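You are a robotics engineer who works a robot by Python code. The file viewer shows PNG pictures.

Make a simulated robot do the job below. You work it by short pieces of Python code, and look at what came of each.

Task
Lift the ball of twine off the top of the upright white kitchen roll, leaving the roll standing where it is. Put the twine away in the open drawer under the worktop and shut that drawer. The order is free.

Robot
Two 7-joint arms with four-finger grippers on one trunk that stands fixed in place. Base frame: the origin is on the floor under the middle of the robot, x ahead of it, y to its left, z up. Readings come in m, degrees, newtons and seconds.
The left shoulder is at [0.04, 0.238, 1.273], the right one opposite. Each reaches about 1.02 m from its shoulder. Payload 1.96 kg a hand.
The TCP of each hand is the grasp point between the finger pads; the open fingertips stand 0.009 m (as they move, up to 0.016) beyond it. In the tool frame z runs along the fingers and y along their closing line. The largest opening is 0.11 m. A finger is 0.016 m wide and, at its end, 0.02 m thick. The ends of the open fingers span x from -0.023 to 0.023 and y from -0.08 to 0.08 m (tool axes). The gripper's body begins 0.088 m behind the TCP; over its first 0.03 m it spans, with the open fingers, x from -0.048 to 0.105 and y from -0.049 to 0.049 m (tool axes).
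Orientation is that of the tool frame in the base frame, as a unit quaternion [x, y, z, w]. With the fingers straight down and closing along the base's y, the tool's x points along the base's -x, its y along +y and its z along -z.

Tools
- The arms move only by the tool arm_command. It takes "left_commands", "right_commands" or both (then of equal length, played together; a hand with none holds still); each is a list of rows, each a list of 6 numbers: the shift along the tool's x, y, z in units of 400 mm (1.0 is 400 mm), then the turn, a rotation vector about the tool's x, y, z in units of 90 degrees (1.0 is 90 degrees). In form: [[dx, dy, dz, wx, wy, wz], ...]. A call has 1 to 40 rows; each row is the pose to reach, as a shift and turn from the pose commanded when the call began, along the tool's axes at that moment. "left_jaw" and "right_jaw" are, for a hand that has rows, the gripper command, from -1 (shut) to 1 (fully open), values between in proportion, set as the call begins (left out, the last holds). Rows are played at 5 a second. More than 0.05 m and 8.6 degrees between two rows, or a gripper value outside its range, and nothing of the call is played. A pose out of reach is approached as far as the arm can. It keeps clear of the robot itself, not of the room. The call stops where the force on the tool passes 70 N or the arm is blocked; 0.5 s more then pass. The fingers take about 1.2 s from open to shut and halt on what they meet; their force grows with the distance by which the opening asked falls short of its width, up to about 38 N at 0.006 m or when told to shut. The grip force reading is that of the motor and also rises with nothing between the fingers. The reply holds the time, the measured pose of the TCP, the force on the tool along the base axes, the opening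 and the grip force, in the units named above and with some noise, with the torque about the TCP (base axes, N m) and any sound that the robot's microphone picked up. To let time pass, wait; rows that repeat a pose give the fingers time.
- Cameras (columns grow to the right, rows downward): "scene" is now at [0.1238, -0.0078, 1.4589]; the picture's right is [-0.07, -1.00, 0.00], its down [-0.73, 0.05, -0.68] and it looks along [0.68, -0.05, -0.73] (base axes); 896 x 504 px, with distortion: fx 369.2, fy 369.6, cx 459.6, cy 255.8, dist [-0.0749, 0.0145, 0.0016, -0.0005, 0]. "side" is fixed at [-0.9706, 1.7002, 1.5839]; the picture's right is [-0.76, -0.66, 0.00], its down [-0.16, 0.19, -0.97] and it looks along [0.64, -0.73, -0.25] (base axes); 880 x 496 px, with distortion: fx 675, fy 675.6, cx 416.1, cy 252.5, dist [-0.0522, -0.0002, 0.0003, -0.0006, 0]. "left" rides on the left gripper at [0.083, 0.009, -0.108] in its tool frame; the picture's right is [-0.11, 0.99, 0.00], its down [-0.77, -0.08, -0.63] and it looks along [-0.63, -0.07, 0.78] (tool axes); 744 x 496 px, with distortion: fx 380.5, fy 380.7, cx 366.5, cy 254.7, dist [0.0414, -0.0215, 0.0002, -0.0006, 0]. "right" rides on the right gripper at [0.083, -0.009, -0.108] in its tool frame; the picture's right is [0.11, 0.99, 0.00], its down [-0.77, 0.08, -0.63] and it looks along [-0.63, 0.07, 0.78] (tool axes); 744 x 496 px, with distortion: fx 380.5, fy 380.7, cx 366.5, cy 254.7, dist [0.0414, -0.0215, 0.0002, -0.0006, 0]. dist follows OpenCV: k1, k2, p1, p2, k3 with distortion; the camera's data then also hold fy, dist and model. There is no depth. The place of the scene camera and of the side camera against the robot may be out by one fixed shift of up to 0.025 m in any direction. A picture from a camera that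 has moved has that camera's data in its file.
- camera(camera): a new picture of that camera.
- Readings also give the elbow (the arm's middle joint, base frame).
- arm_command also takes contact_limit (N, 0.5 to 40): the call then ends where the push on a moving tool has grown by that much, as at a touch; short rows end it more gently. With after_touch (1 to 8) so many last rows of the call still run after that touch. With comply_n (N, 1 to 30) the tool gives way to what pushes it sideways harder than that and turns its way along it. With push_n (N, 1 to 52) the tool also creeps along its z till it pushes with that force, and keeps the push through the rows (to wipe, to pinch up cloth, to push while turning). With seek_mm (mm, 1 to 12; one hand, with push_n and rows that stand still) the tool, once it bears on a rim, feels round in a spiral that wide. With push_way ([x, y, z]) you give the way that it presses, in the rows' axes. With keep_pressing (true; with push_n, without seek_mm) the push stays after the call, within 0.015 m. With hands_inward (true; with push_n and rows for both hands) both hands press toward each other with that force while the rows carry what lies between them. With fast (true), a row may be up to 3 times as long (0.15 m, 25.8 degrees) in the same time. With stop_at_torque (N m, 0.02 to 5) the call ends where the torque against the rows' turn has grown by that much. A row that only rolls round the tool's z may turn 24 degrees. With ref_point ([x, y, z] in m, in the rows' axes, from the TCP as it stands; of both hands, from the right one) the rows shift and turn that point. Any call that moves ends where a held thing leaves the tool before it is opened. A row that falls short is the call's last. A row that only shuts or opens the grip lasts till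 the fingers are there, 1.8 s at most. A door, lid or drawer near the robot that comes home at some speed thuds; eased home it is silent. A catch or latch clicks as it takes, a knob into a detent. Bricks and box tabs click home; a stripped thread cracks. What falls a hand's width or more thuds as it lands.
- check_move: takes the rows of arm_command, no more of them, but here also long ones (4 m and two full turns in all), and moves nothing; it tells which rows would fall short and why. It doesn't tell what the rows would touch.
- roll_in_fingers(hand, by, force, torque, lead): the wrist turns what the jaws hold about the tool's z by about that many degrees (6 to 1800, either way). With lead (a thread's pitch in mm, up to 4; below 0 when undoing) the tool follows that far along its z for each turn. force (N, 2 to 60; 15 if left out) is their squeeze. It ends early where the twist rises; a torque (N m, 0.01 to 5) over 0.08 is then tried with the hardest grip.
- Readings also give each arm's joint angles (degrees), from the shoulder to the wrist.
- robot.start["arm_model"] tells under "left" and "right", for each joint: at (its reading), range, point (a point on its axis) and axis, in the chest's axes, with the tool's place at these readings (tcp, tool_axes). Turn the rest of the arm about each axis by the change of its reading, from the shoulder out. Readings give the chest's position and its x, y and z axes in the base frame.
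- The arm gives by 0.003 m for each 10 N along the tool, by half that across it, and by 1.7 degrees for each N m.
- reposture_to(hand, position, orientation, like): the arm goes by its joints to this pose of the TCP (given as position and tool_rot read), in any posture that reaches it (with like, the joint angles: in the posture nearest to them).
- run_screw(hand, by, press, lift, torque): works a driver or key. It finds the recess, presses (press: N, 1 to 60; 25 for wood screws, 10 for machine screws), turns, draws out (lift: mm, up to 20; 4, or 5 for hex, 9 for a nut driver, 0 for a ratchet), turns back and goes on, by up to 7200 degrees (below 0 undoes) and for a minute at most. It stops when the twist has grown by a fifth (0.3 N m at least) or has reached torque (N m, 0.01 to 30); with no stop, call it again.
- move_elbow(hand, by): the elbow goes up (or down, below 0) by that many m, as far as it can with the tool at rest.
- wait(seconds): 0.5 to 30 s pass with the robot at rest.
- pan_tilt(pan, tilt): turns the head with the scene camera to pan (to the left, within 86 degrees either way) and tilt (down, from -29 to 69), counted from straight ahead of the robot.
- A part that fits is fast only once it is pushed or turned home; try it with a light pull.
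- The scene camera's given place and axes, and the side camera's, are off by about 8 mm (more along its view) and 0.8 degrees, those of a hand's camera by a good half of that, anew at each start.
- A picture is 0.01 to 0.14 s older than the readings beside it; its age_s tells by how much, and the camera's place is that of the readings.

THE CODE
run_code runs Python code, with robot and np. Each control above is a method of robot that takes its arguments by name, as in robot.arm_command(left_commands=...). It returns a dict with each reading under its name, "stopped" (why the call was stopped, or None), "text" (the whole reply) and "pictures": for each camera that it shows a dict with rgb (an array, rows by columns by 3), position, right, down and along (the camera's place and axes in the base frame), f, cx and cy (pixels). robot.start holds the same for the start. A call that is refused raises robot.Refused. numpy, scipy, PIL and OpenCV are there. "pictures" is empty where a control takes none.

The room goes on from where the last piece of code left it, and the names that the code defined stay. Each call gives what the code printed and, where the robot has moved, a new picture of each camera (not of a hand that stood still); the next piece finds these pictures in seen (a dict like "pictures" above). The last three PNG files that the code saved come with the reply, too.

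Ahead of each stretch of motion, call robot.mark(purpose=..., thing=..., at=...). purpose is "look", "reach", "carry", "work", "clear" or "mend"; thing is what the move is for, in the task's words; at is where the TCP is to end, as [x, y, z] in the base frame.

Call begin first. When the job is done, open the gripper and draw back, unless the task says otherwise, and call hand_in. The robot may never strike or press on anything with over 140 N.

Request:
begin()

```text
The code runs in /workdir/runs/start0.
clock: 0.0
left_position: [0.3489, 0.1085, 1.3833]
left_tool_rot: [-0.001, 1.0, -0.001, -0.001]
left_wrist_force: [-0.4, 0.0, -0.2]
left_ft_torque: [-0.03, -0.04, 0.0]
left_width: 0.1097
left_grasp_force: 0.0
left_joint angles: [124.8, 30.9, -73.4, 116.7, -93.7, 130.5, -131.2]
left_elbow: [0.3619, 0.4382, 1.5079]
right_position: [0.3359, -0.1448, 1.4063]
right_tool_rot: [0.001, 1.0, 0.001, -0.001]
right_wrist_force: [-0.7, 0.4, -0.2]
right_ft_torque: [0.0, -0.01, -0.02]
right_width: 0.1101
right_grasp_force: 0.0
right_joint angles: [128.0, 35.3, -73.1, 116.6, -93.2, 135.2, -136.9]
right_elbow: [0.3326, -0.4685, 1.5149]
chest position: [-0.0009, 0.001, 1.2737]
chest axes: [[1.0, 0.0, 0.0], [0.0, 1.0, 0.0], [0.0, 0.0, 1.0]]
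head pan, tilt: [-4.3, 46.8]
at 0 s; pictures: scene, right, left, side
```

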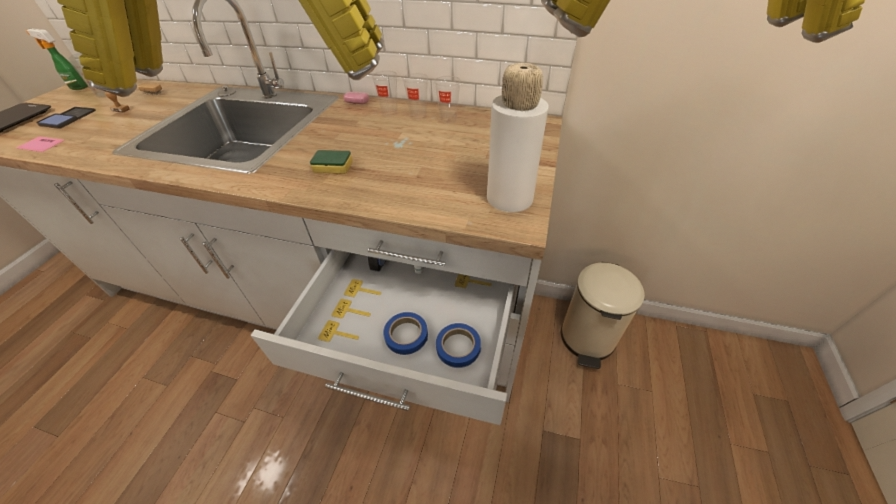

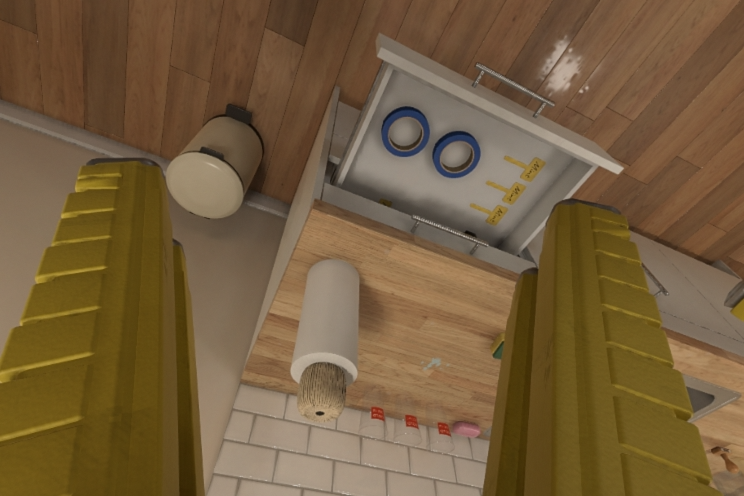

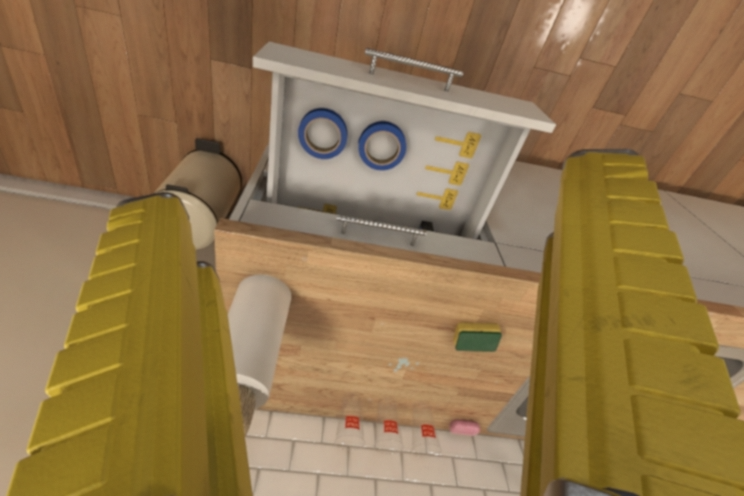

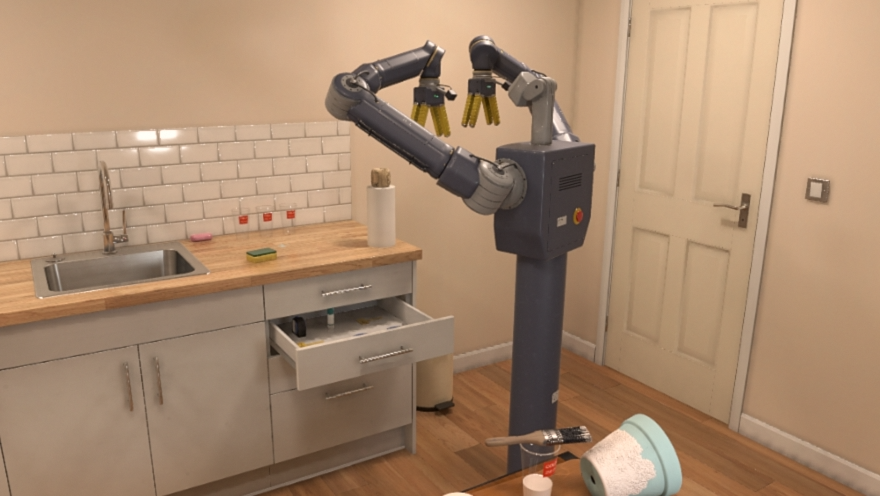

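```python
import cv2, json
from PIL import Image
S=robot.start
print(S.keys())
for k,p in S['pictures'].items():
    print(k,{a:(b if a!='rgb' else b.shape) for a,b in p.items()})
    Image.fromarray(p['rgb']).save(f'start_{k}.png')
print(json.dumps(S['arm_model'],default=str))
def crop(p,x0,y0,x1,y1,s,name,step=10):
    im=cv2.resize(p['rgb'][y0:y1,x0:x1],None,fx=s,fy=s,interpolation=cv2.INTER_CUBIC)
    im=im.copy()
    for x in range((x0//step+1)*step,x1,step):
        X=int((x-x0+0.5)*s); cv2.line(im,(X,0),(X,6),(255,0,0),1)
        if x%(2*step)==0: cv2.putText(im,str(x),(X-12,18),0,0.4,(255,0,0),1)
    for y in range((y0//step+1)*step,y1,step):
        Y=int((y-y0+0.5)*s); cv2.line(im,(0,Y),(6,Y),(255,0,0),1)
        if y%(2*step)==0: cv2.putText(im,str(y),(8,Y+4),0,0.4,(255,0,0),1)
    Image.fromarray(im).save(name)
P=S['pictures']
crop(P['scene'],460,50,580,220,6,'a.png')
crop(P['right'],270,250,390,430,6,'b.png')
crop(P['side'],340,155,430,260,9,'c.png')
```

```text
dict_keys(['stopped', 'text', 'clock', 'left_position', 'left_tool_rot', 'left_wrist_force', 'left_ft_torque', 'left_width', 'left_grasp_force', 'left_joint angles', 'left_elbow', 'right_position', 'right_tool_rot', 'right_wrist_force', 'right_ft_torque', 'right_width', 'right_grasp_force', 'right_joint angles', 'right_elbow', 'chest position', 'chest axes', 'head pan, tilt', 'pictures', 'arm_model'])
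scene {'position': array([ 0.1238, -0.0078,  1.4589]), 'right': array([-0.075 , -0.9972,  0.    ]), 'down': array([-0.727 ,  0.0547, -0.6844]), 'along': array([ 0.6825, -0.0514, -0.7291]), 'f': 369.2, 'cx': 459.6, 'cy': 255.8, 'fy': 369.6, 'dist': array([-0.0749,  0.0145,  0.0016, -0.0005,  0.    ]), 'model': 'radial', 'age_s': 0.045, 'rgb': (504, 896, 3)}
right {'position': array([ 0.2527, -0.152 ,  1.5136]), 'right': array([-0.1049,  0.9945,  0.0012]), 'down': array([0.7732, 0.0807, 0.629 ]), 'along': array([ 0.6254,  0.0669, -0.7775]), 'f': 380.5, 'cx': 366.5, 'cy': 254.7, 'fy': 380.7, 'dist': array([ 0.0414, -0.0215,  0.0002, -0.0006,  0.    ]), 'model': 'radial', 'age_s': 0.033, 'rgb': (496, 744, 3)}
left {'position': array([0.2653, 0.1176, 1.4919]), 'right': array([ 0.1041,  0.9945, -0.0018]), 'down': array([ 0.7734, -0.0798,  0.6288]), 'along': array([ 0.6253, -0.0669, -0.7775]), 'f': 380.5, 'cx': 366.5, 'cy': 254.7, 'fy': 380.7, 'dist': array([ 0.0414, -0.0215,  0.0002, -0.0006,  0.    ]), 'model': 'radial', 'age_s': 0.03, 'rgb': (496, 744, 3)}
side {'position': array([-0.9706,  1.7002,  1.5839]), 'right': array([-0.755 , -0.6557,  0.    ]), 'down': array([-0.1634,  0.1882, -0.9684]), 'along': array([ 0.635 , -0.7312, -0.2492]), 'f': 675.0, 'cx': 416.1, 'cy': 252.5, 'fy': 675.6, 'dist': array([-0.0522, -0.0002,  0.0003, -0.0006,  0.    ]), 'model': 'radial', 'age_s': 0.03, 'rgb': (496, 880, 3)}
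{"left": {"at": [124.85, 30.86, -73.43, 116.71, -93.7, 130.54, -131.21], "range": [[-66.0, 170.0], [-23.0, 147.0], [-147.0, 147.0], [2.0, 144.0], [-164.0, 164.0], [-164.0, 164.0], [-172.0, 172.0]], "point": [[0.04, 0.1611, 0.0], [0.04, 0.2383, 0.0], [0.1335, 0.3064, 0.0651], [0.3597, 0.4381, 0.2341], [0.3729, 0.3349, 0.2826], [0.3491, 0.1093, 0.3385], [0.3491, 0.1092, 0.2835]], "axis": [[0.0, -1.0, 0.0], [-0.5714, 0.0, 0.8207], [-0.7045, -0.5129, -0.4905], [0.6677, -0.2449, -0.703], [0.1019, 0.9655, -0.2396], [0.6508, 0.573, 0.4981], [0.001, 0.0024, 1.0]], "slides": [false, false, false, false, false, false, false], "tcp": [0.3489, 0.1088, 0.1107], "tool_axes": [[-1.0, -0.002, 0.001], [-0.002, 1.0, -0.0024], [-0.001, -0.0024, -1.0]]}, "right": {"at": [127.98, 35.25, -73.12, 116.61, -93.21, 135.15, -136.87], "range": [[-66.0, 170.0], [-23.0, 147.0], [-147.0, 147.0], [2.0, 144.0], [-164.0, 164.0], [-164.0, 164.0], [-172.0, 172.0]], "point": [[0.04, -0.1611, 0.0], [0.04, -0.2383, 0.0], [0.1255, -0.3149, 0.0667], [0.3333, -0.4679, 0.2412], [0.3497, -0.3682, 0.2956], [0.336, -0.1446, 0.3618], [0.3359, -0.1445, 0.3068]], "axis": [[0.0, -1.0, 0.0], [0.6154, 0.0, -0.7882], [0.6437, -0.5772, 0.5025], [-0.7209, -0.2371, 0.6512], [-0.0589, 0.9572, 0.2834], [-0.5915, 0.6337, -0.4985], [-0.0007, 0.002, -1.0]], "slides": [false, false, false, false, false, false, false], "tcp": [0.3358, -0.1441, 0.134], "tool_axes": [[-1.0, 0.0013, 0.0007], [0.0013, 1.0, 0.002], [-0.0007, 0.002, -1.0]]}}
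at 0 s; pictures: a.png, b.png, c.png
```

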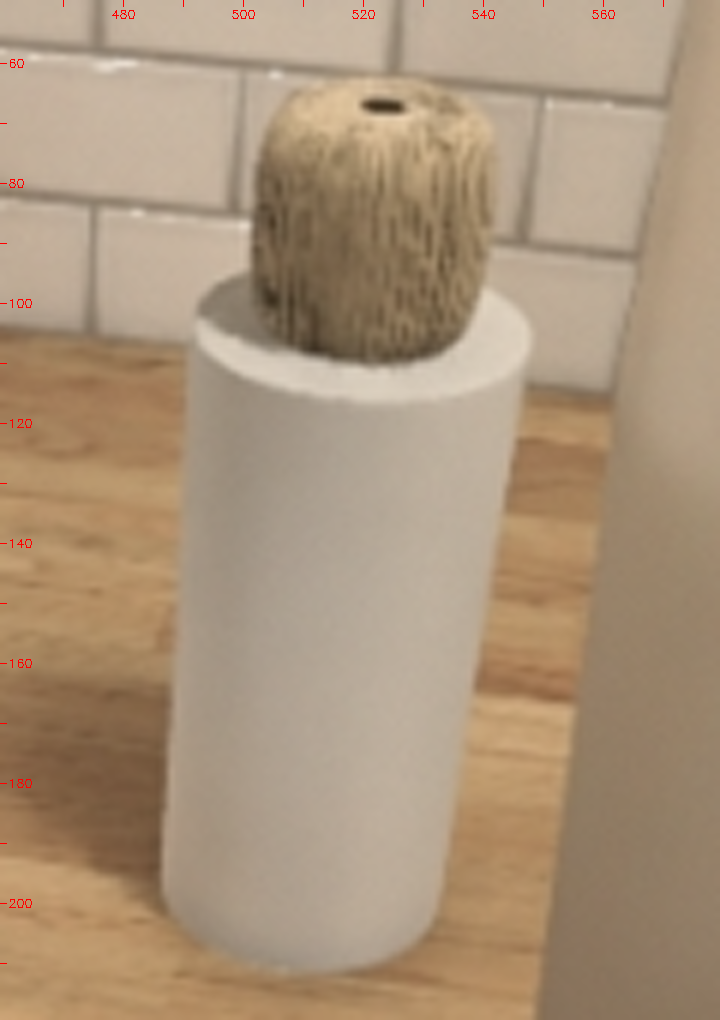

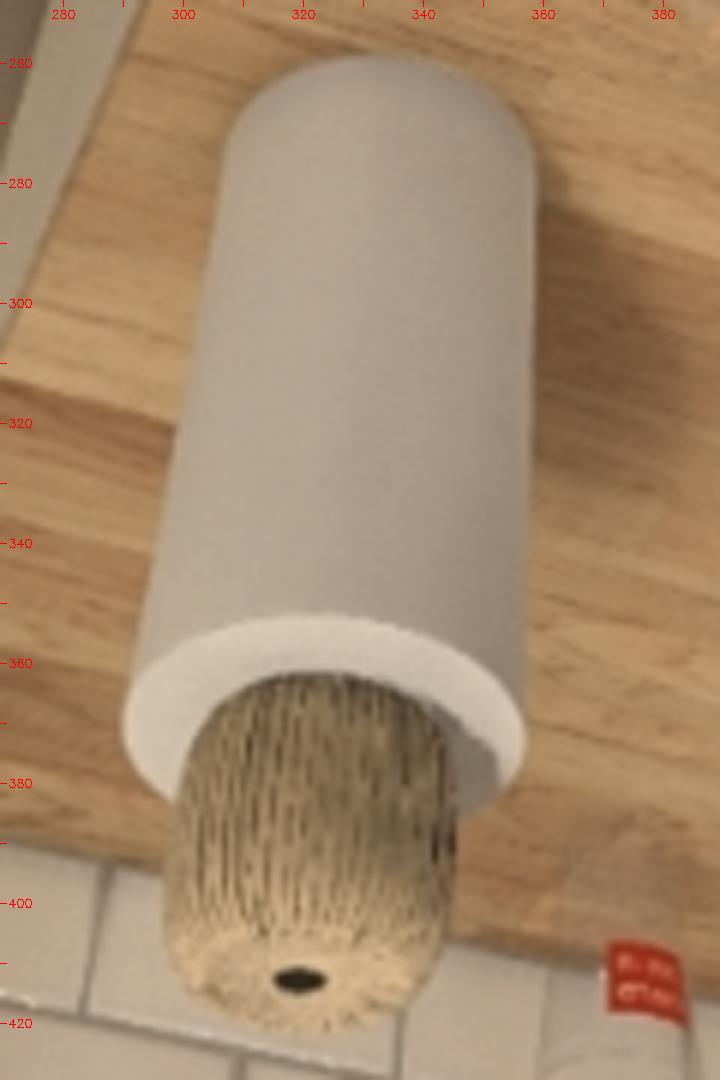

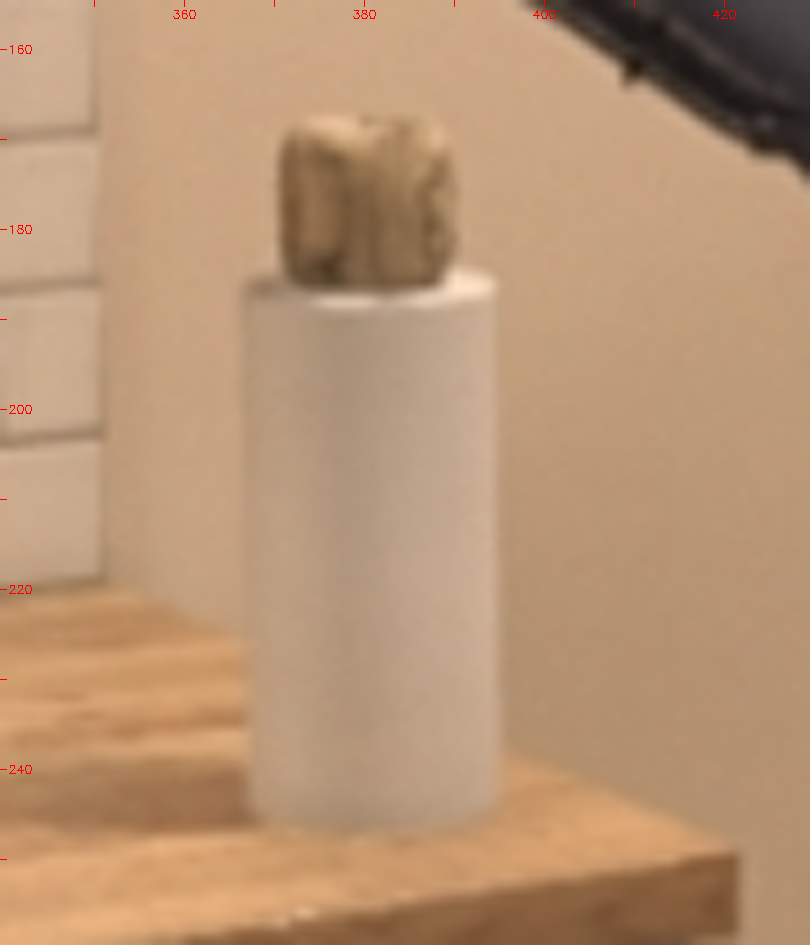

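```python
crop(P['scene'],240,200,560,440,4,'a.png')
crop(P['right'],300,20,640,290,4,'b.png')
crop(P['left'],200,25,570,285,4,'c.png')
```

```text
at 0 s; pictures: a.png, b.png, c.png
```

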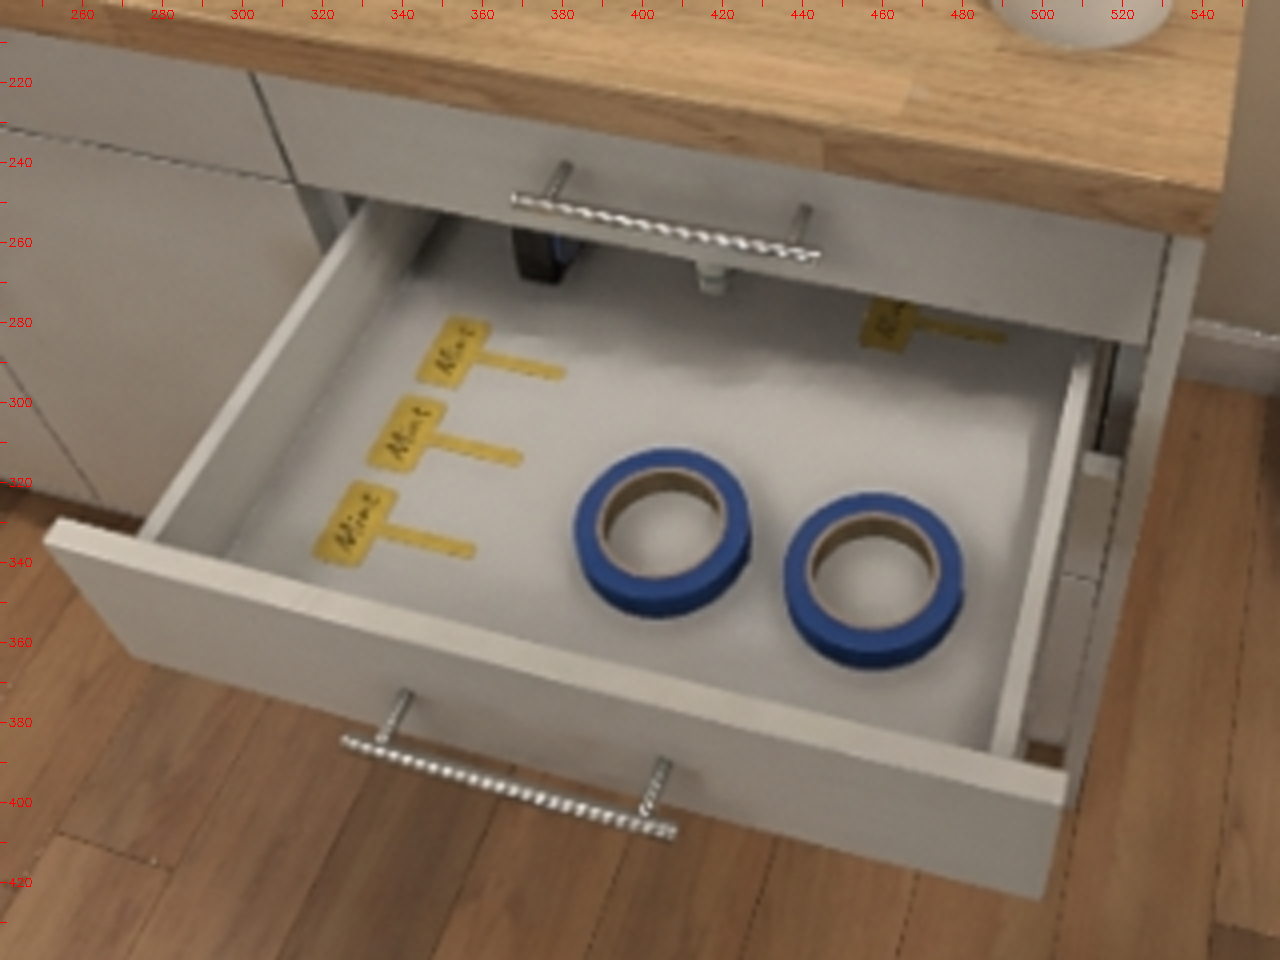

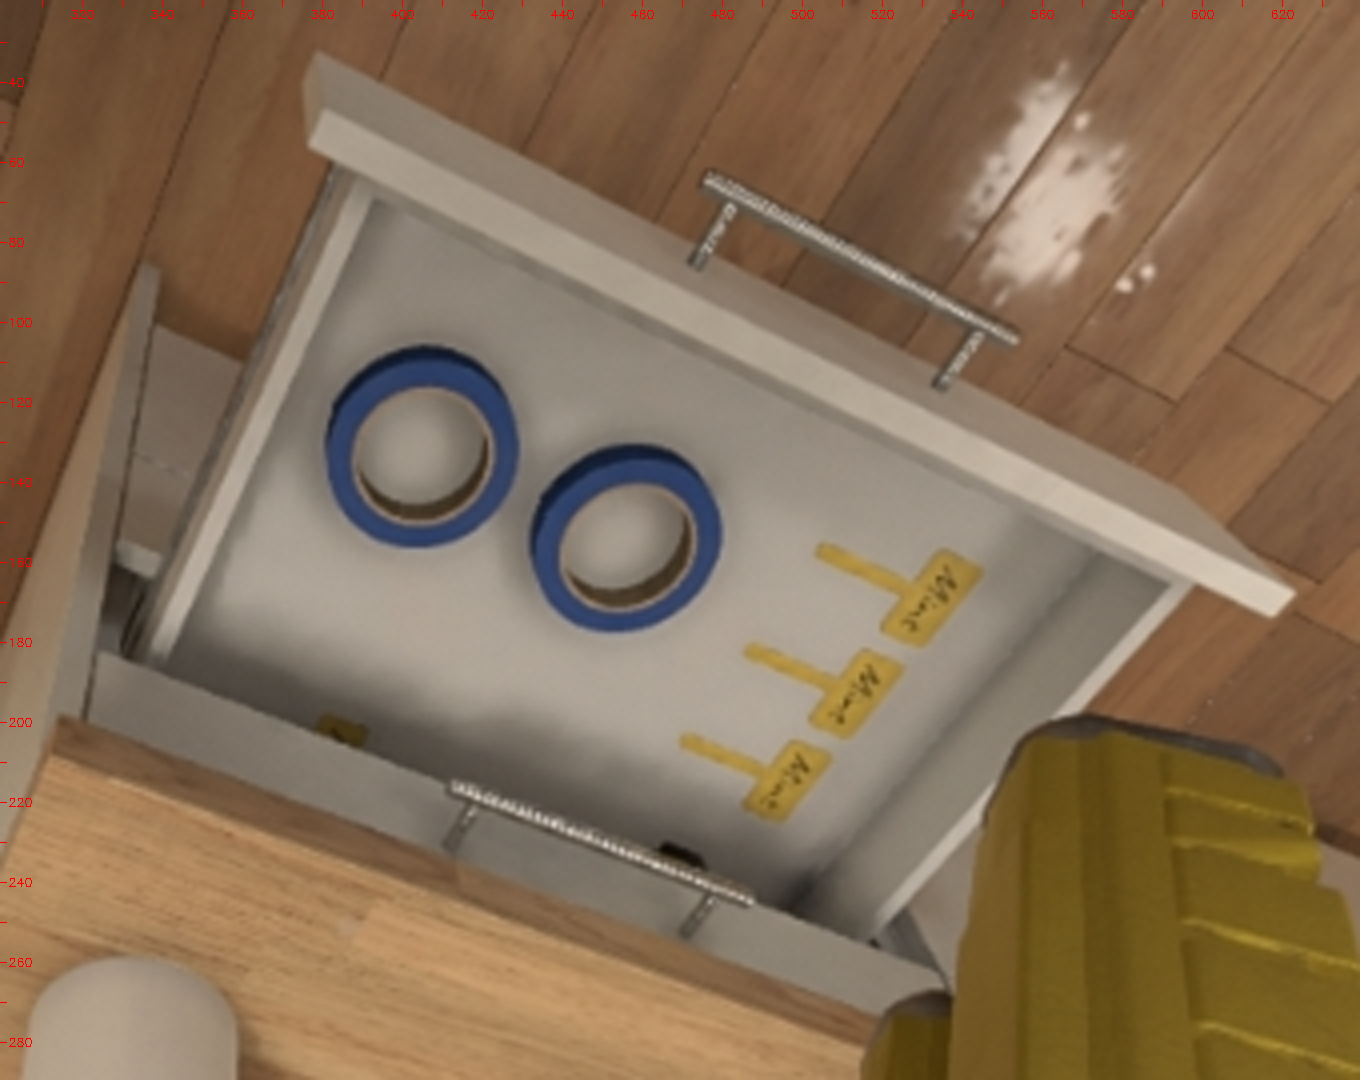

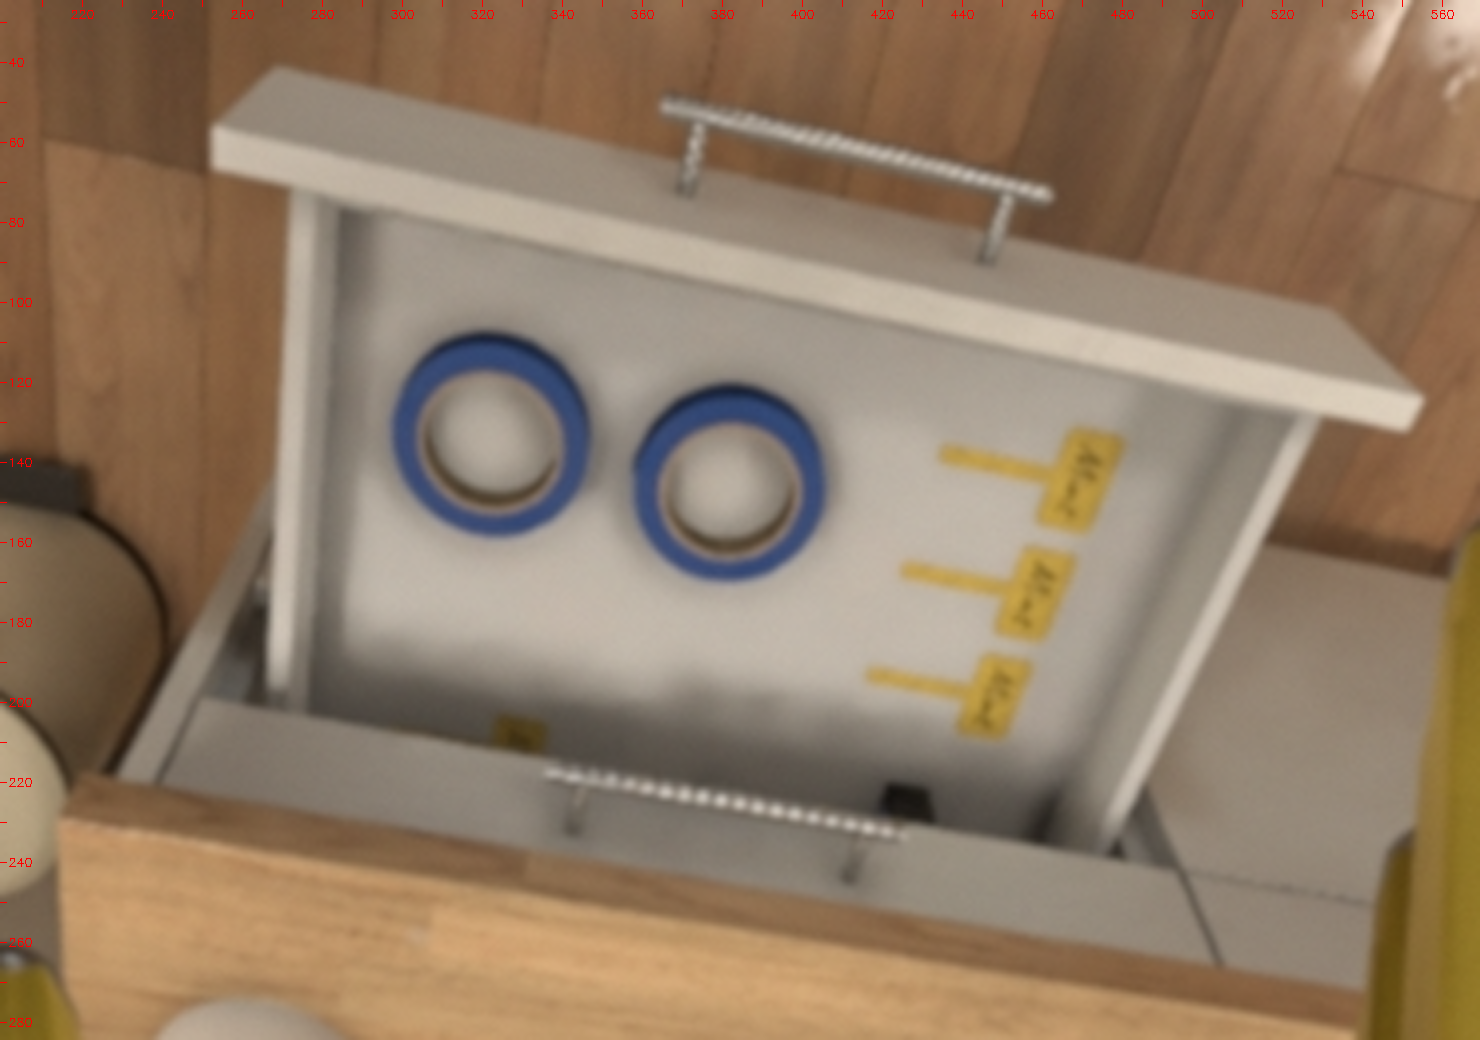

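```python
crop(P['side'],250,235,470,415,6,'a.png')
```

```text
at 0 s; pictures: a.png
```

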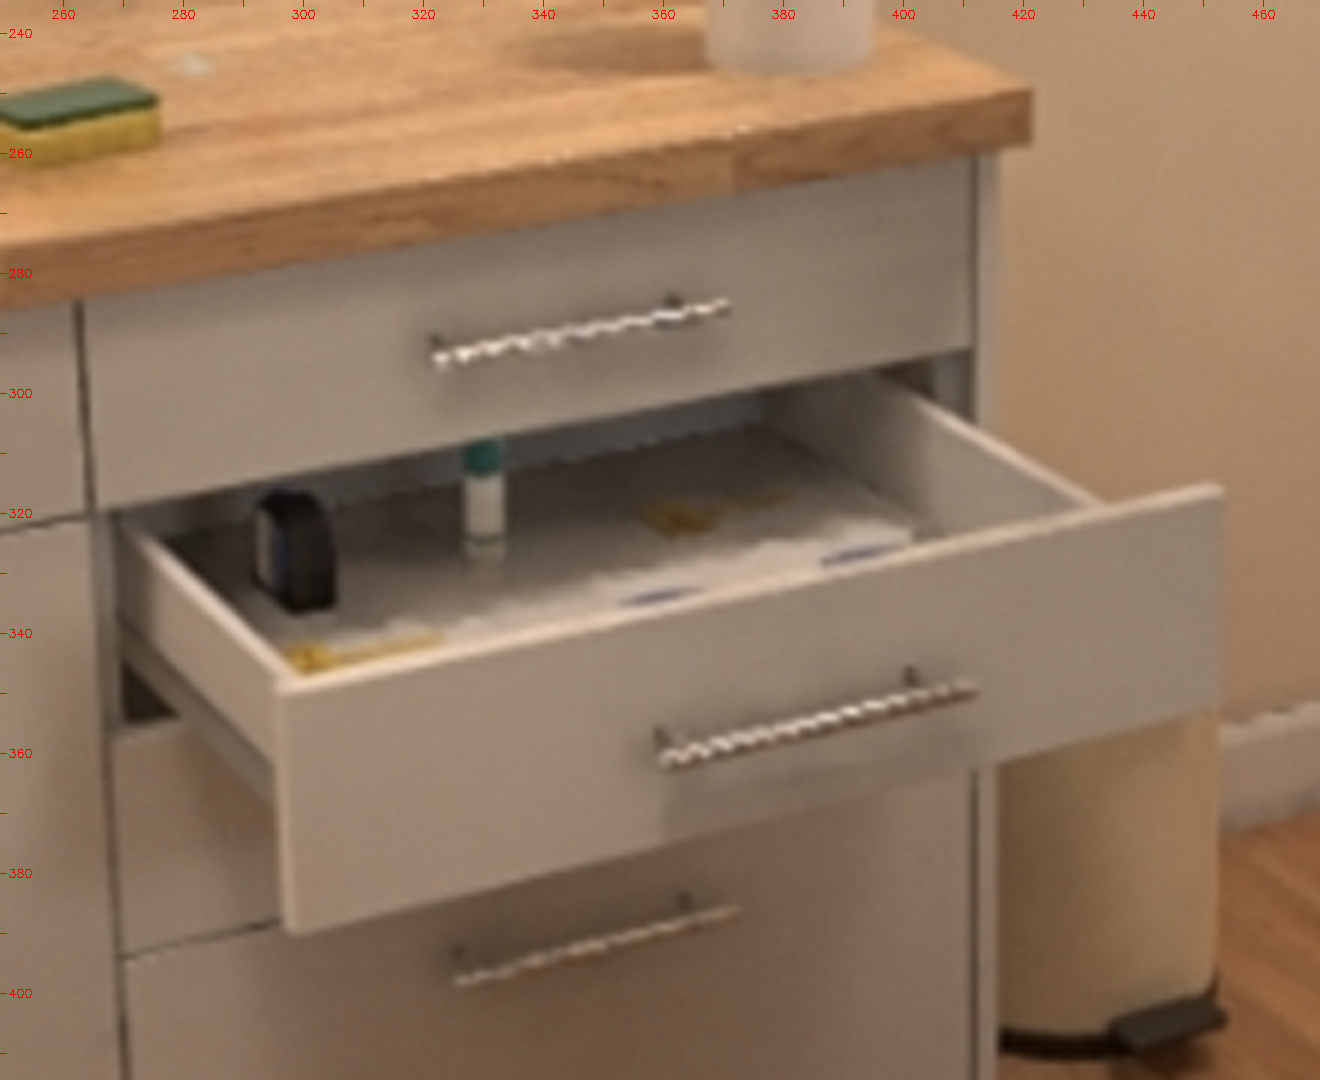

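```python
from scipy.spatial.transform import Rotation as Rot, Slerp
from scipy.optimize import least_squares
np.set_printoptions(precision=4,suppress=True,linewidth=160)
def camR(p): 
    R=np.array([p['right'],p['down'],p['along']],float); u,s,vt=np.linalg.svd(R); return u@vt
def proj(p,X,d=np.zeros(6)):
    R=Rot.from_rotvec(d[3:]).as_matrix()@camR(p); C=np.array(p['position'])+camR(p).T@d[:3]
    q=(np.atleast_2d(X)-C)@R.T; x=q[:,0]/q[:,2]; y=q[:,1]/q[:,2]
    k1,k2,p1,p2,k3=p['dist']; r2=x*x+y*y; g=1+k1*r2+k2*r2**2+k3*r2**3
    xd=x*g+2*p1*x*y+p2*(r2+2*x*x); yd=y*g+p1*(r2+2*y*y)+2*p2*x*y
    return np.squeeze(np.c_[p['f']*xd+p['cx'],p['fy']*yd+p['cy']])
def ray(p,uv,d=np.zeros(6)):
    R=Rot.from_rotvec(d[3:]).as_matrix()@camR(p); C=np.array(p['position'])+camR(p).T@d[:3]
    K=np.array([[p['f'],0,p['cx']],[0,p['fy'],p['cy']],[0,0,1]])
    n=cv2.undistortPointsIter(np.array([[uv]],float),K,np.array(p['dist'],float),None,None,(3,50,1e-9))[0,0]
    v=R.T@np.r_[n,1]; return C,v/np.linalg.norm(v)
def tri(rays):
    A=sum(np.eye(3)-np.outer(v,v) for c,v in rays); b=sum((np.eye(3)-np.outer(v,v))@c for c,v in rays)
    return np.linalg.solve(A,b)
def onz(p,uv,z,d=np.zeros(6)):
    c,v=ray(p,uv,d); return c+v*(z-c[2])/v[2]
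CR={'scene':(240,200,4),'right':(300,20,4),'left':(200,25,4),'side':(250,235,6)}
raw={
'fTOL':dict(scene=(44,541),right=(1296,594),left=(1424,398),side=(283,692)),
'fTIL':dict(scene=(60,519),right=(1276,617),left=(1408,432),side=(274,683)),
'fTOR':dict(scene=(1063,805),right=(326,110),left=(213,125),side=(1223,488)),
'fTIR':dict(scene=(1066,773),right=(309,147),left=(212,168),side=(1212,482)),
'fBOR':dict(scene=(1041,899),right=(318,52),left=(277,66),side=(1221,706)),
'fBOL':dict(scene=(134,656),right=(1177,489),left=(1335,308),side=(293,936)),
'hL':dict(scene=(342,740),right=(1018,341),left=(1053,196),side=(661,762)),
'hR':dict(scene=(677,833),right=(703,179),left=(661,103),side=(979,688)),
'pL':dict(scene=(408,694),right=(940,385),left=(987,261),side=(661,736)),
'pR':dict(scene=(665,763),right=(695,263),left=(686,191),side=(911,675)),
'uhL':dict(scene=(511,198),right=(753,901),left=(909,835),side=(433,360)),
'uhR':dict(scene=(820,257),right=(449,786),left=(544,771),side=(731,304)),
'wt':dict(scene=(1223,190),right=(47,755),left=(60,820),side=(1033,90)),
'tape1':dict(scene=(662,522),right=(628,545),left=(730,491)),
'tape2':dict(scene=(873,571),right=(423,455),left=(491,438)),
'l1':dict(scene=(475,551),right=(818,549),left=(940,454)),
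'l2':dict(scene=(522,459),right=(745,650),left=(902,570)),
'l3':dict(scene=(565,374),right=(681,740),left=(867,675),side=(441,638)),
'uBR':dict(scene=(1146,345),right=(99,652),left=(200,697),side=(971,348)),
'uBL':dict(scene=(299,184),left=(1174,870),side=(95,511)),
}
obs={n:{c:np.array([CR[c][0]+u/CR[c][2]-.5,CR[c][1]+v/CR[c][2]-.5]) for c,(u,v) in o.items()} for n,o in raw.items()}
obs['hole']=dict(scene=np.array([460+383/6-.5,50+105/6-.5]),right=np.array([270+299/6-.5,250+980/6-.5]),side=np.array([340+370/9-.5,155+121/9-.5]))
names=list(obs); cams=['scene','right','left','side']
X0=np.array([tri([ray(P[c],uv) for c,uv in obs[n].items()]) for n in names])
sig={'scene':np.r_[.008,.008,.012,[np.radians(.6)]*3],'side':np.r_[.008,.008,.012,[np.radians(.6)]*3],'right':np.r_[.003,.003,.005,[np.radians(.35)]*3],'left':np.r_[.003,.003,.005,[np.radians(.35)]*3]}
def res(z):
    D=z[:24].reshape(4,6); X=z[24:].reshape(-1,3); r=[]
    for i,n in enumerate(names):
        for c,uv in obs[n].items(): r+=list((proj(P[c],X[i],D[cams.index(c)])-uv)/0.5)
    for j,c in enumerate(cams): r+=list(D[j]/sig[c])
    return np.array(r)
sol=least_squares(res,np.r_[np.zeros(24),X0.ravel()],loss='soft_l1',f_scale=2)
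D={c:sol.x[6*j:6*j+6] for j,c in enumerate(cams)}; X=dict(zip(names,sol.x[24:].reshape(-1,3)))
for c in cams: print(c,D[c][:3],np.degrees(D[c][3:]))
for i,n in enumerate(names): print(n,X0[i],X[n],[round(float(np.linalg.norm(proj(P[c],X[n],D[c])-uv)),2) for c,uv in obs[n].items()])
```

```text
scene [-0.0002  0.0046 -0.0045] [-0.0018  0.9363  0.2444]
right [0.0012 0.0007 0.0015] [ 0.2467  0.0689 -0.0997]
left [-0.0013  0.0004 -0.0003] [-0.0022  0.2842 -0.0146]
side [ 0.0015  0.0011 -0.0017] [ 0.8319 -0.2865  0.3761]
fTOL [0.5848 0.4487 0.7481] [0.5851 0.4576 0.729 ] [0.19, 0.22, 0.53, 0.32]
fTIL [0.5993 0.444  0.7483] [0.6    0.4529 0.7294] [0.27, 0.53, 0.34, 0.23]
fTOR [ 0.397  -0.1035  0.7647] [ 0.3997 -0.108   0.731 ] [0.52, 0.32, 0.34, 0.8]
fTIR [ 0.4124 -0.1091  0.7634] [ 0.4163 -0.1135  0.7297] [0.33, 0.06, 0.25, 0.09]
fBOR [ 0.3977 -0.1041  0.6271] [ 0.4003 -0.1079  0.5909] [0.24, 0.1, 0.14, 0.09]
fBOL [0.5843 0.4491 0.6102] [0.5848 0.4586 0.5881] [0.13, 0.77, 0.59, 0.47]
hL [0.4857 0.2755 0.6862] [0.4867 0.2828 0.6618] [0.32, 0.12, 0.24, 0.64]
hR [0.4229 0.088  0.6902] [0.4246 0.0911 0.6606] [0.16, 0.29, 0.06, 0.57]
pL [0.5137 0.2452 0.6825] [0.5153 0.2516 0.6575] [0.25, 0.51, 0.3, 0.18]
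pR [0.4631 0.0964 0.6881] [0.4654 0.0994 0.6587] [0.07, 0.12, 0.05, 0.3]
uhL [0.7639 0.1859 0.825 ] [0.771  0.1906 0.8035] [0.28, 0.19, 0.86, 0.79]
uhR [ 0.6985 -0.0017  0.8311] [ 0.7079 -0.0019  0.8049] [0.36, 0.22, 0.28, 0.03]
wt [ 0.6289 -0.203   0.9419] [ 0.6431 -0.2124  0.9113] [0.38, 0.36, 0.43, 0.18]
tape1 [0.6265 0.1039 0.6526] [0.6291 0.1083 0.6471] [0.21, 0.44, 0.2]
tape2 [ 0.5847 -0.0274  0.6482] [ 0.5855 -0.0241  0.6465] [0.31, 0.25, 0.43]
l1 [0.6254 0.2258 0.6337] [0.6296 0.2323 0.6243] [0.13, 0.2, 0.21]
l2 [0.699  0.2041 0.6278] [0.7037 0.2103 0.6193] [0.16, 0.1, 0.12]
l3 [0.7658 0.1817 0.6486] [0.7729 0.1863 0.6228] [0.24, 0.07, 0.22, 0.04]
uBR [ 0.672  -0.1946  0.7656] [ 0.6853 -0.2025  0.7316] [0.08, 0.26, 0.29, 0.13]
uBL [0.8704 0.3582 0.7509] [0.8693 0.3645 0.7307] [0.26, 0.26, 0.12]
hole [ 0.8083 -0.1649  1.2301] [ 0.8125 -0.1644  1.2136] [0.15, 0.09, 0.17]
at 0 s; pictures: none, as the robot has not moved
```

```python
u=X['fTOL']-X['fTOR']+X['uBL']-X['uBR']; u[2]=0; u/=np.linalg.norm(u); n=np.array([u[1],-u[0],0]); O=(X['fTOL']+X['fTOR'])/2; O[2]=0
yawD=np.degrees(np.arctan2(n[1],n[0])); print(n,u,O,yawD)
def ab(p): return np.array([(p-O)@n,(p-O)@u,p[2]])
def W(a,b,z): return O+a*n+b*u+np.array([0,0,z])
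for k in names: print(k,ab(X[k]))
sc=lambda x,y:(240+x/4-.5,200+y/4-.5)
for nm,q in dict(lab4a=(860,347),lab4b=(905,353),lab4tip=(1005,340),glue=(711,293),meas=(538,283),tape1back=(675,449),tape2back=(880,493)).items():
    print(nm,ab(onz(P['scene'],sc(*q),0.647 if 'tape' in nm else 0.622,D['scene'])))
def overlay(p,d,curves,x0,y0,x1,y1,s,name):
    im=cv2.resize(p['rgb'][y0:y1,x0:x1],None,fx=s,fy=s,interpolation=cv2.INTER_CUBIC).copy()
    for c in curves:
        q=np.atleast_2d(proj(p,c,d))
        for x,y in q:
            if abs(x)<5000 and abs(y)<5000: cv2.circle(im,(int((x-x0+.5)*s),int((y-y0+.5)*s)),1,(0,255,0),-1)
    Image.fromarray(im).save(name)
def circ(c,r,z,N=48):
    t=np.linspace(0,2*np.pi,N,endpoint=False); return np.c_[c[0]+r*np.cos(t),c[1]+r*np.sin(t),np.full(N,z)]
h=X['hole']
cv=[circ(h,.05,.911),circ(h,.05,1.146),circ(h,.034,1.18),circ(h,.024,1.2136)]
overlay(P['scene'],D['scene'],cv,460,50,580,220,6,'a.png')
overlay(P['side'],D['side'],cv,340,155,430,260,9,'b.png')
crop(P['side'],390,25,540,150,7,'c.png')
```

```text
[ 0.9507 -0.31    0.    ] [0.31   0.9507 0.    ] [0.4924 0.1748 0.    ] -18.05703650959134
fTOL [0.0004 0.2976 0.729 ]
fTIL [0.0161 0.2977 0.7294]
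fTOR [-0.0004 -0.2976  0.731 ]
fTIR [ 0.017  -0.2977  0.7297]
fBOR [ 0.     -0.2973  0.5909]
fBOL [-0.0001  0.2984  0.5881]
hL [-0.039   0.1009  0.6618]
hR [-0.0385 -0.1006  0.6606]
pL [-0.0021  0.0801  0.6575]
pR [-0.0024 -0.0801  0.6587]
uhL [0.2599 0.1013 0.8035]
uhR [ 0.2597 -0.1012  0.8049]
wt [ 0.2633 -0.3215  0.9113]
tape1 [ 0.1506 -0.0209  0.6471]
tape2 [ 0.1502 -0.1603  0.6465]
l1 [0.1126 0.0972 0.6243]
l2 [0.1899 0.0992 0.6193]
l3 [0.2631 0.0979 0.6228]
uBR [ 0.3004 -0.299   0.7316]
uBL [0.2995 0.2972 0.7307]
hole [ 0.4094 -0.2233  1.2136]
lab4a [ 0.3384 -0.1002  0.622 ]
lab4b [ 0.341  -0.1331  0.622 ]
lab4tip [ 0.3703 -0.2004  0.622 ]
glue [0.3606 0.0211 0.622 ]
meas [0.3379 0.1515 0.622 ]
tape1back [ 0.2061 -0.0094  0.647 ]
tape2back [ 0.2066 -0.1497  0.647 ]
at 0 s; pictures: a.png, b.png, c.png
```

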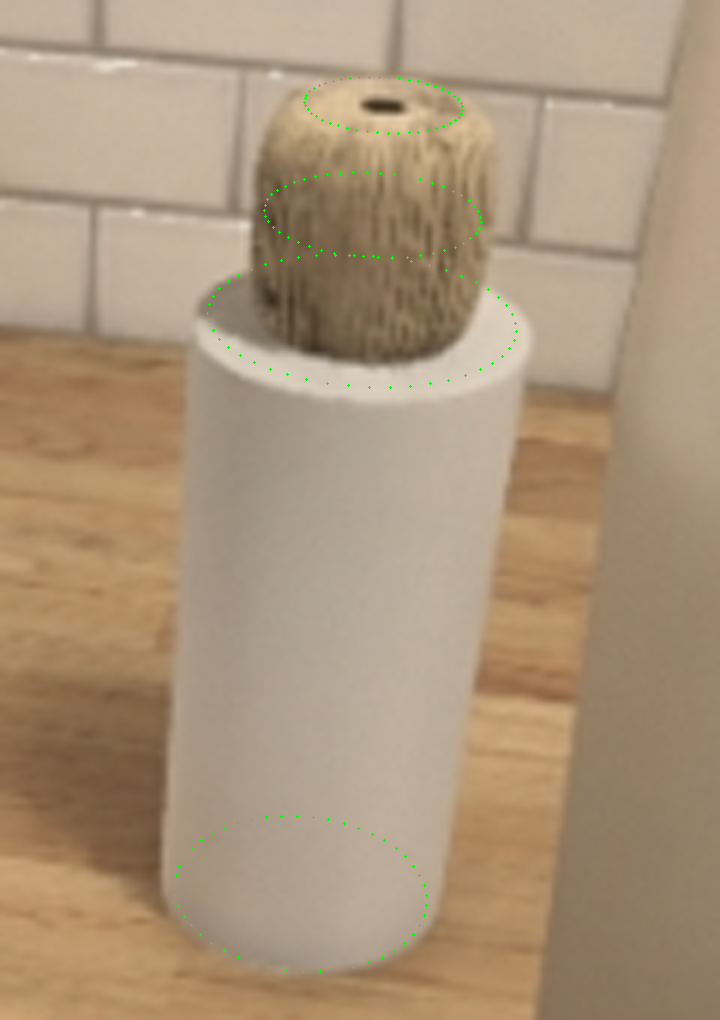

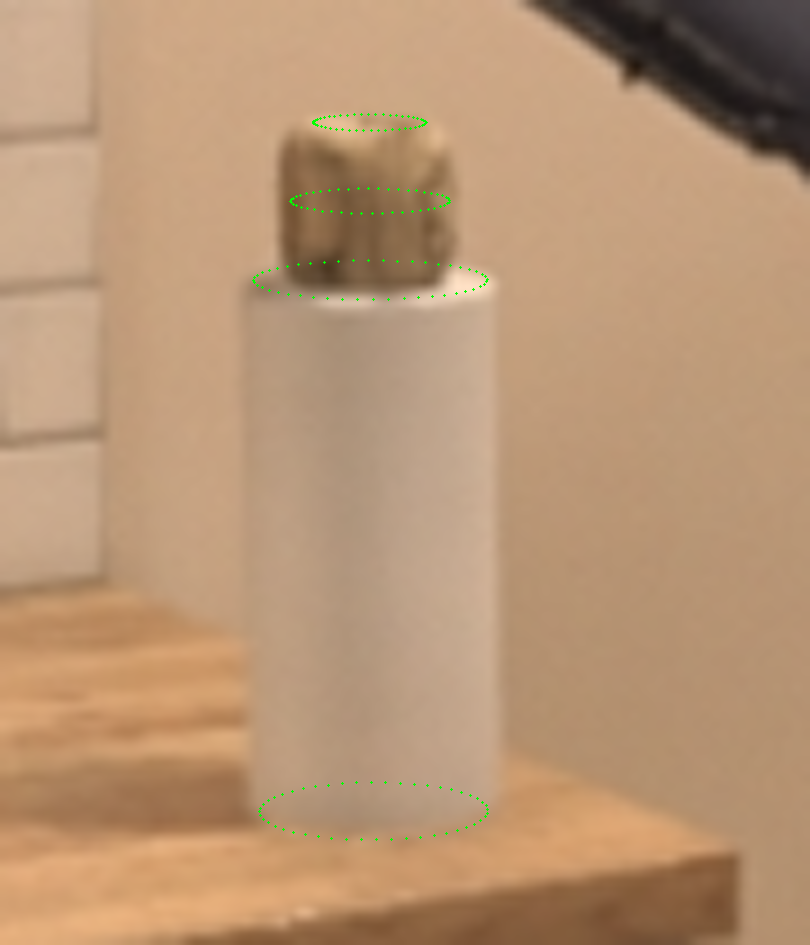

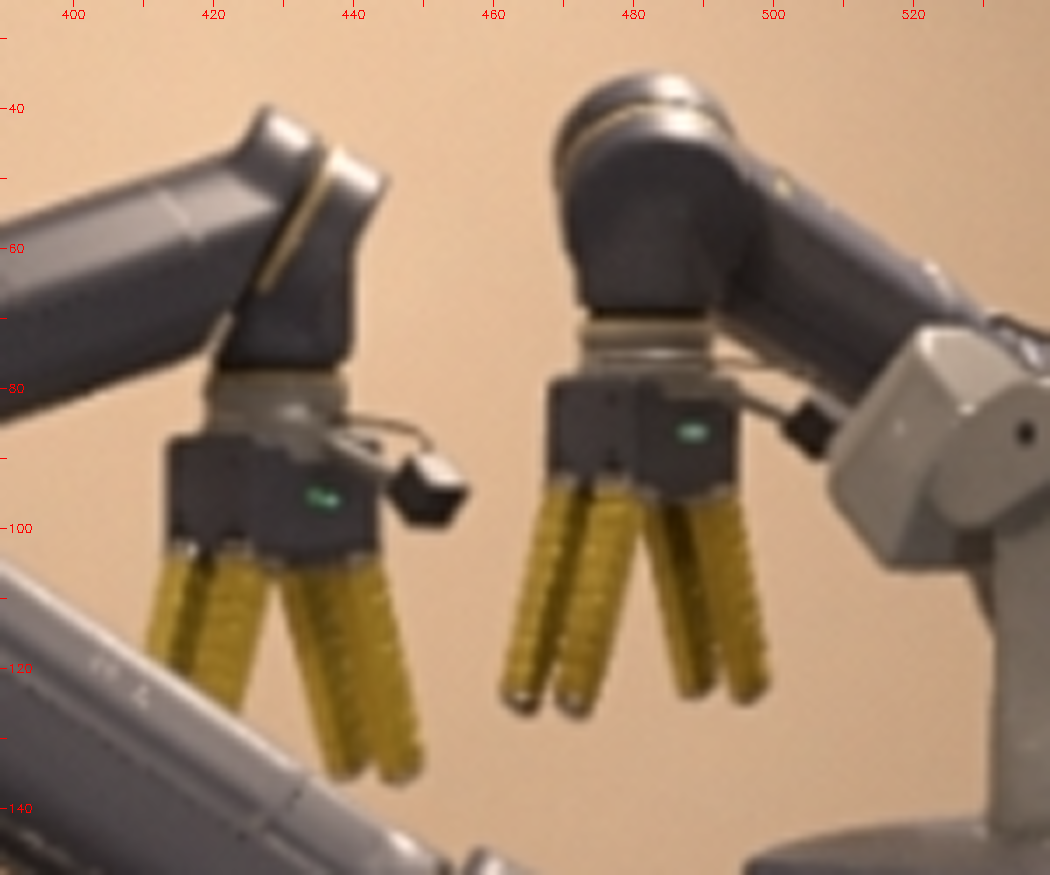

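```python
from scipy.interpolate import CubicSpline, PchipInterpolator
def Rt(yaw,tilt):
    ps,th=np.radians([yaw,tilt]); z=np.array([np.sin(th)*np.cos(ps),np.sin(th)*np.sin(ps),-np.cos(th)]); y=np.array([-np.sin(ps),np.cos(ps),0])
    return Rot.from_matrix(np.c_[np.cross(y,z),y,z])
cmd=[np.array(S['right_position']),Rot.from_quat(S['right_tool_rot'])]
def rows_for(poses,base=None):
    p0,R0=base or cmd
    return [list(map(float,np.r_[R0.inv().apply(p-p0)/0.4,(R0.inv()*R).as_rotvec(degrees=True)/90])) for p,R in poses]
Rg=Rt(-10,30); zg=Rg.apply([0,0,1])
G=np.array([h[0],h[1],1.183])+0.004*np.array([np.cos(np.radians(-10)),np.sin(np.radians(-10)),0])
Rp=Rt(yawD,30); Rs=Rt(yawD,45)
plan=[(G-0.10*zg,Rg),(G,Rg),(G+[0,0,.04],Rg),(W(.19,-.09,1.1),Rp),(W(.19,-.09,.77),Rp),(W(.248,-.09,.655),Rp),(W(.17,-.09,.82),Rp),(W(-.08,-.16,.80),Rs),(W(-.07,-.16,.67),Rs),(W(.1,-.16,.67),Rs),(W(.29,-.16,.67),Rs)]
r=robot.check_move(right_commands=rows_for(plan)); print(r['text'])
```

```text
right hand would fall short: row 8, 9, 10, 11 (row 8: joint 2, 5 at its end (1 is at the shoulder); short by 0.017 m and 1.0 degrees; another posture of the arm reaches the last pose)
at 0 s; pictures: scene, side
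```

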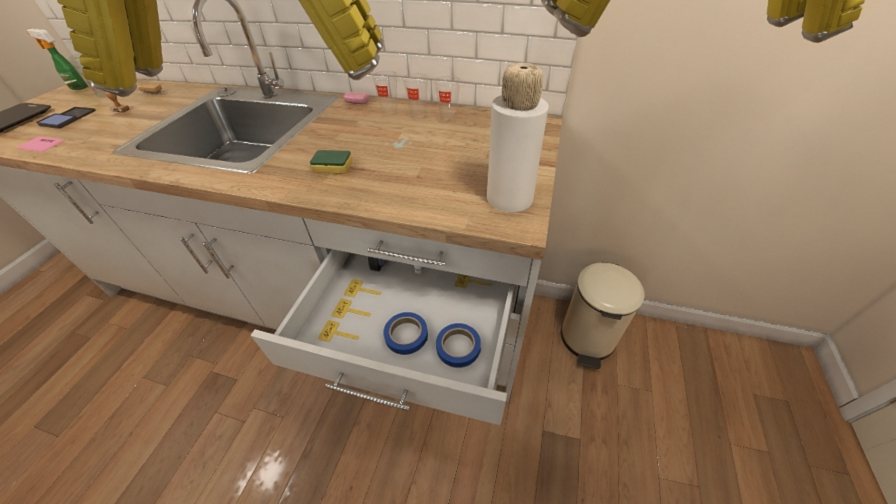

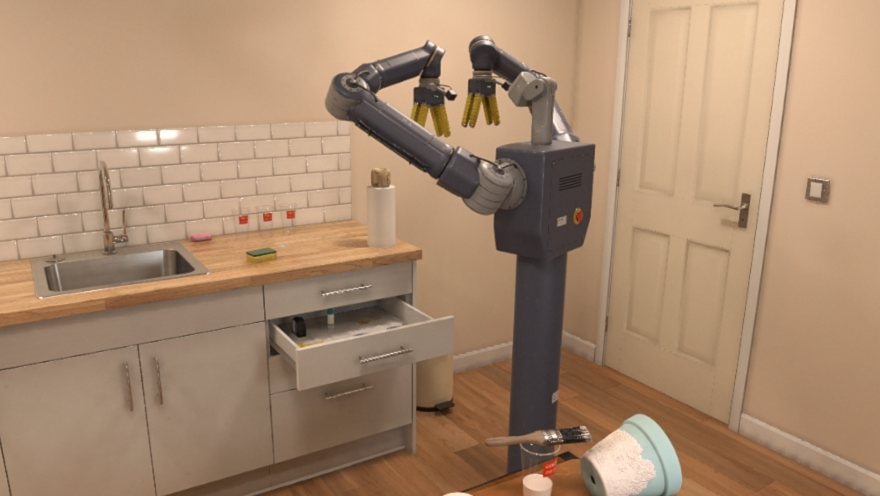

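```python
for yp in (yawD,0):
  for ys,ts,b in [(yawD,30,-.18),(0,30,-.18),(0,40,-.18),(10,35,-.18),(15,45,-.18),(0,35,-.22)]:
    Rp=Rt(yp,30); Rs=Rt(ys,ts)
    plan=[(G-0.10*zg,Rg),(G,Rg),(G+[0,0,.04],Rg),(W(.19,-.09,1.1),Rp),(W(.19,-.09,.77),Rp),(W(.248,-.09,.655),Rp),(W(.17,-.09,.82),Rp),(W(-.07,b,.79),Rs),(W(-.06,b,.68),Rs),(W(.1,b,.68),Rs),(W(.29,b,.68),Rs)]
    r=robot.check_move(right_commands=rows_for(plan)); print(round(yp),round(ys),ts,b,r['text'])
```

```text
-18 -18 30 -0.18 every row is in reach
-18 0 30 -0.18 right hand would fall short: row 8, 9, 10 (row 8: joint 3, 5 at its end (1 is at the shoulder); short by 0.011 m and 1.0 degrees; another posture of the arm reaches the last pose)
-18 0 40 -0.18 right hand would fall short: row 8, 9, 10, 11 (row 8: joint 3, 5 at its end (1 is at the shoulder); short by 0.075 m and 6.0 degrees; another posture of the arm reaches the last pose)
-18 10 35 -0.18 right hand would fall short: row 8, 9, 10, 11 (row 8: joint 3, 5 at its end (1 is at the shoulder); short by 0.083 m and 10.0 degrees; another posture of the arm reaches the last pose)
-18 15 45 -0.18 right hand would fall short: row 8, 9, 10, 11 (row 8: joint 3, 5 at its end (1 is at the shoulder); short by 0.129 m and 18.0 degrees; another posture of the arm reaches the last pose)
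-18 0 35 -0.22 right hand would fall short: row 8, 9, 10, 11 (row 8: joint 3, 5 at its end (1 is at the shoulder); short by 0.081 m and 6.0 degrees; another posture of the arm reaches the last pose)
0 -18 30 -0.18 every row is in reach
0 0 30 -0.18 right hand would fall short: row 8, 9, 10 (row 8: joint 3, 5 at its end (1 is at the shoulder); short by 0.011 m and 1.0 degrees; another posture of the arm reaches the last pose)
0 0 40 -0.18 right hand would fall short: row 8, 9, 10, 11 (row 8: joint 3, 5 at its end (1 is at the shoulder); short by 0.108 m and 4.0 degrees; another posture of the arm reaches the last pose)
0 10 35 -0.18 right hand would fall short: row 8, 9, 10, 11 (row 8: joint 3, 5 at its end (1 is at the shoulder); short by 0.108 m and 6.0 degrees; another posture of the arm reaches the last pose)
0 15 45 -0.18 right hand would fall short: row 8, 9, 10, 11 (row 8: joint 3, 5 at its end (1 is at the shoulder); short by 0.16 m and 14.0 degrees; another posture of the arm reaches the last pose)
0 0 35 -0.22 right hand would fall short: row 8, 9, 10, 11 (row 8: joint 3, 5 at its end (1 is at the shoulder); short by 0.115 m and 3.0 degrees; another posture of the arm reaches the last pose)
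at 0 s; pictures: scene, side
```

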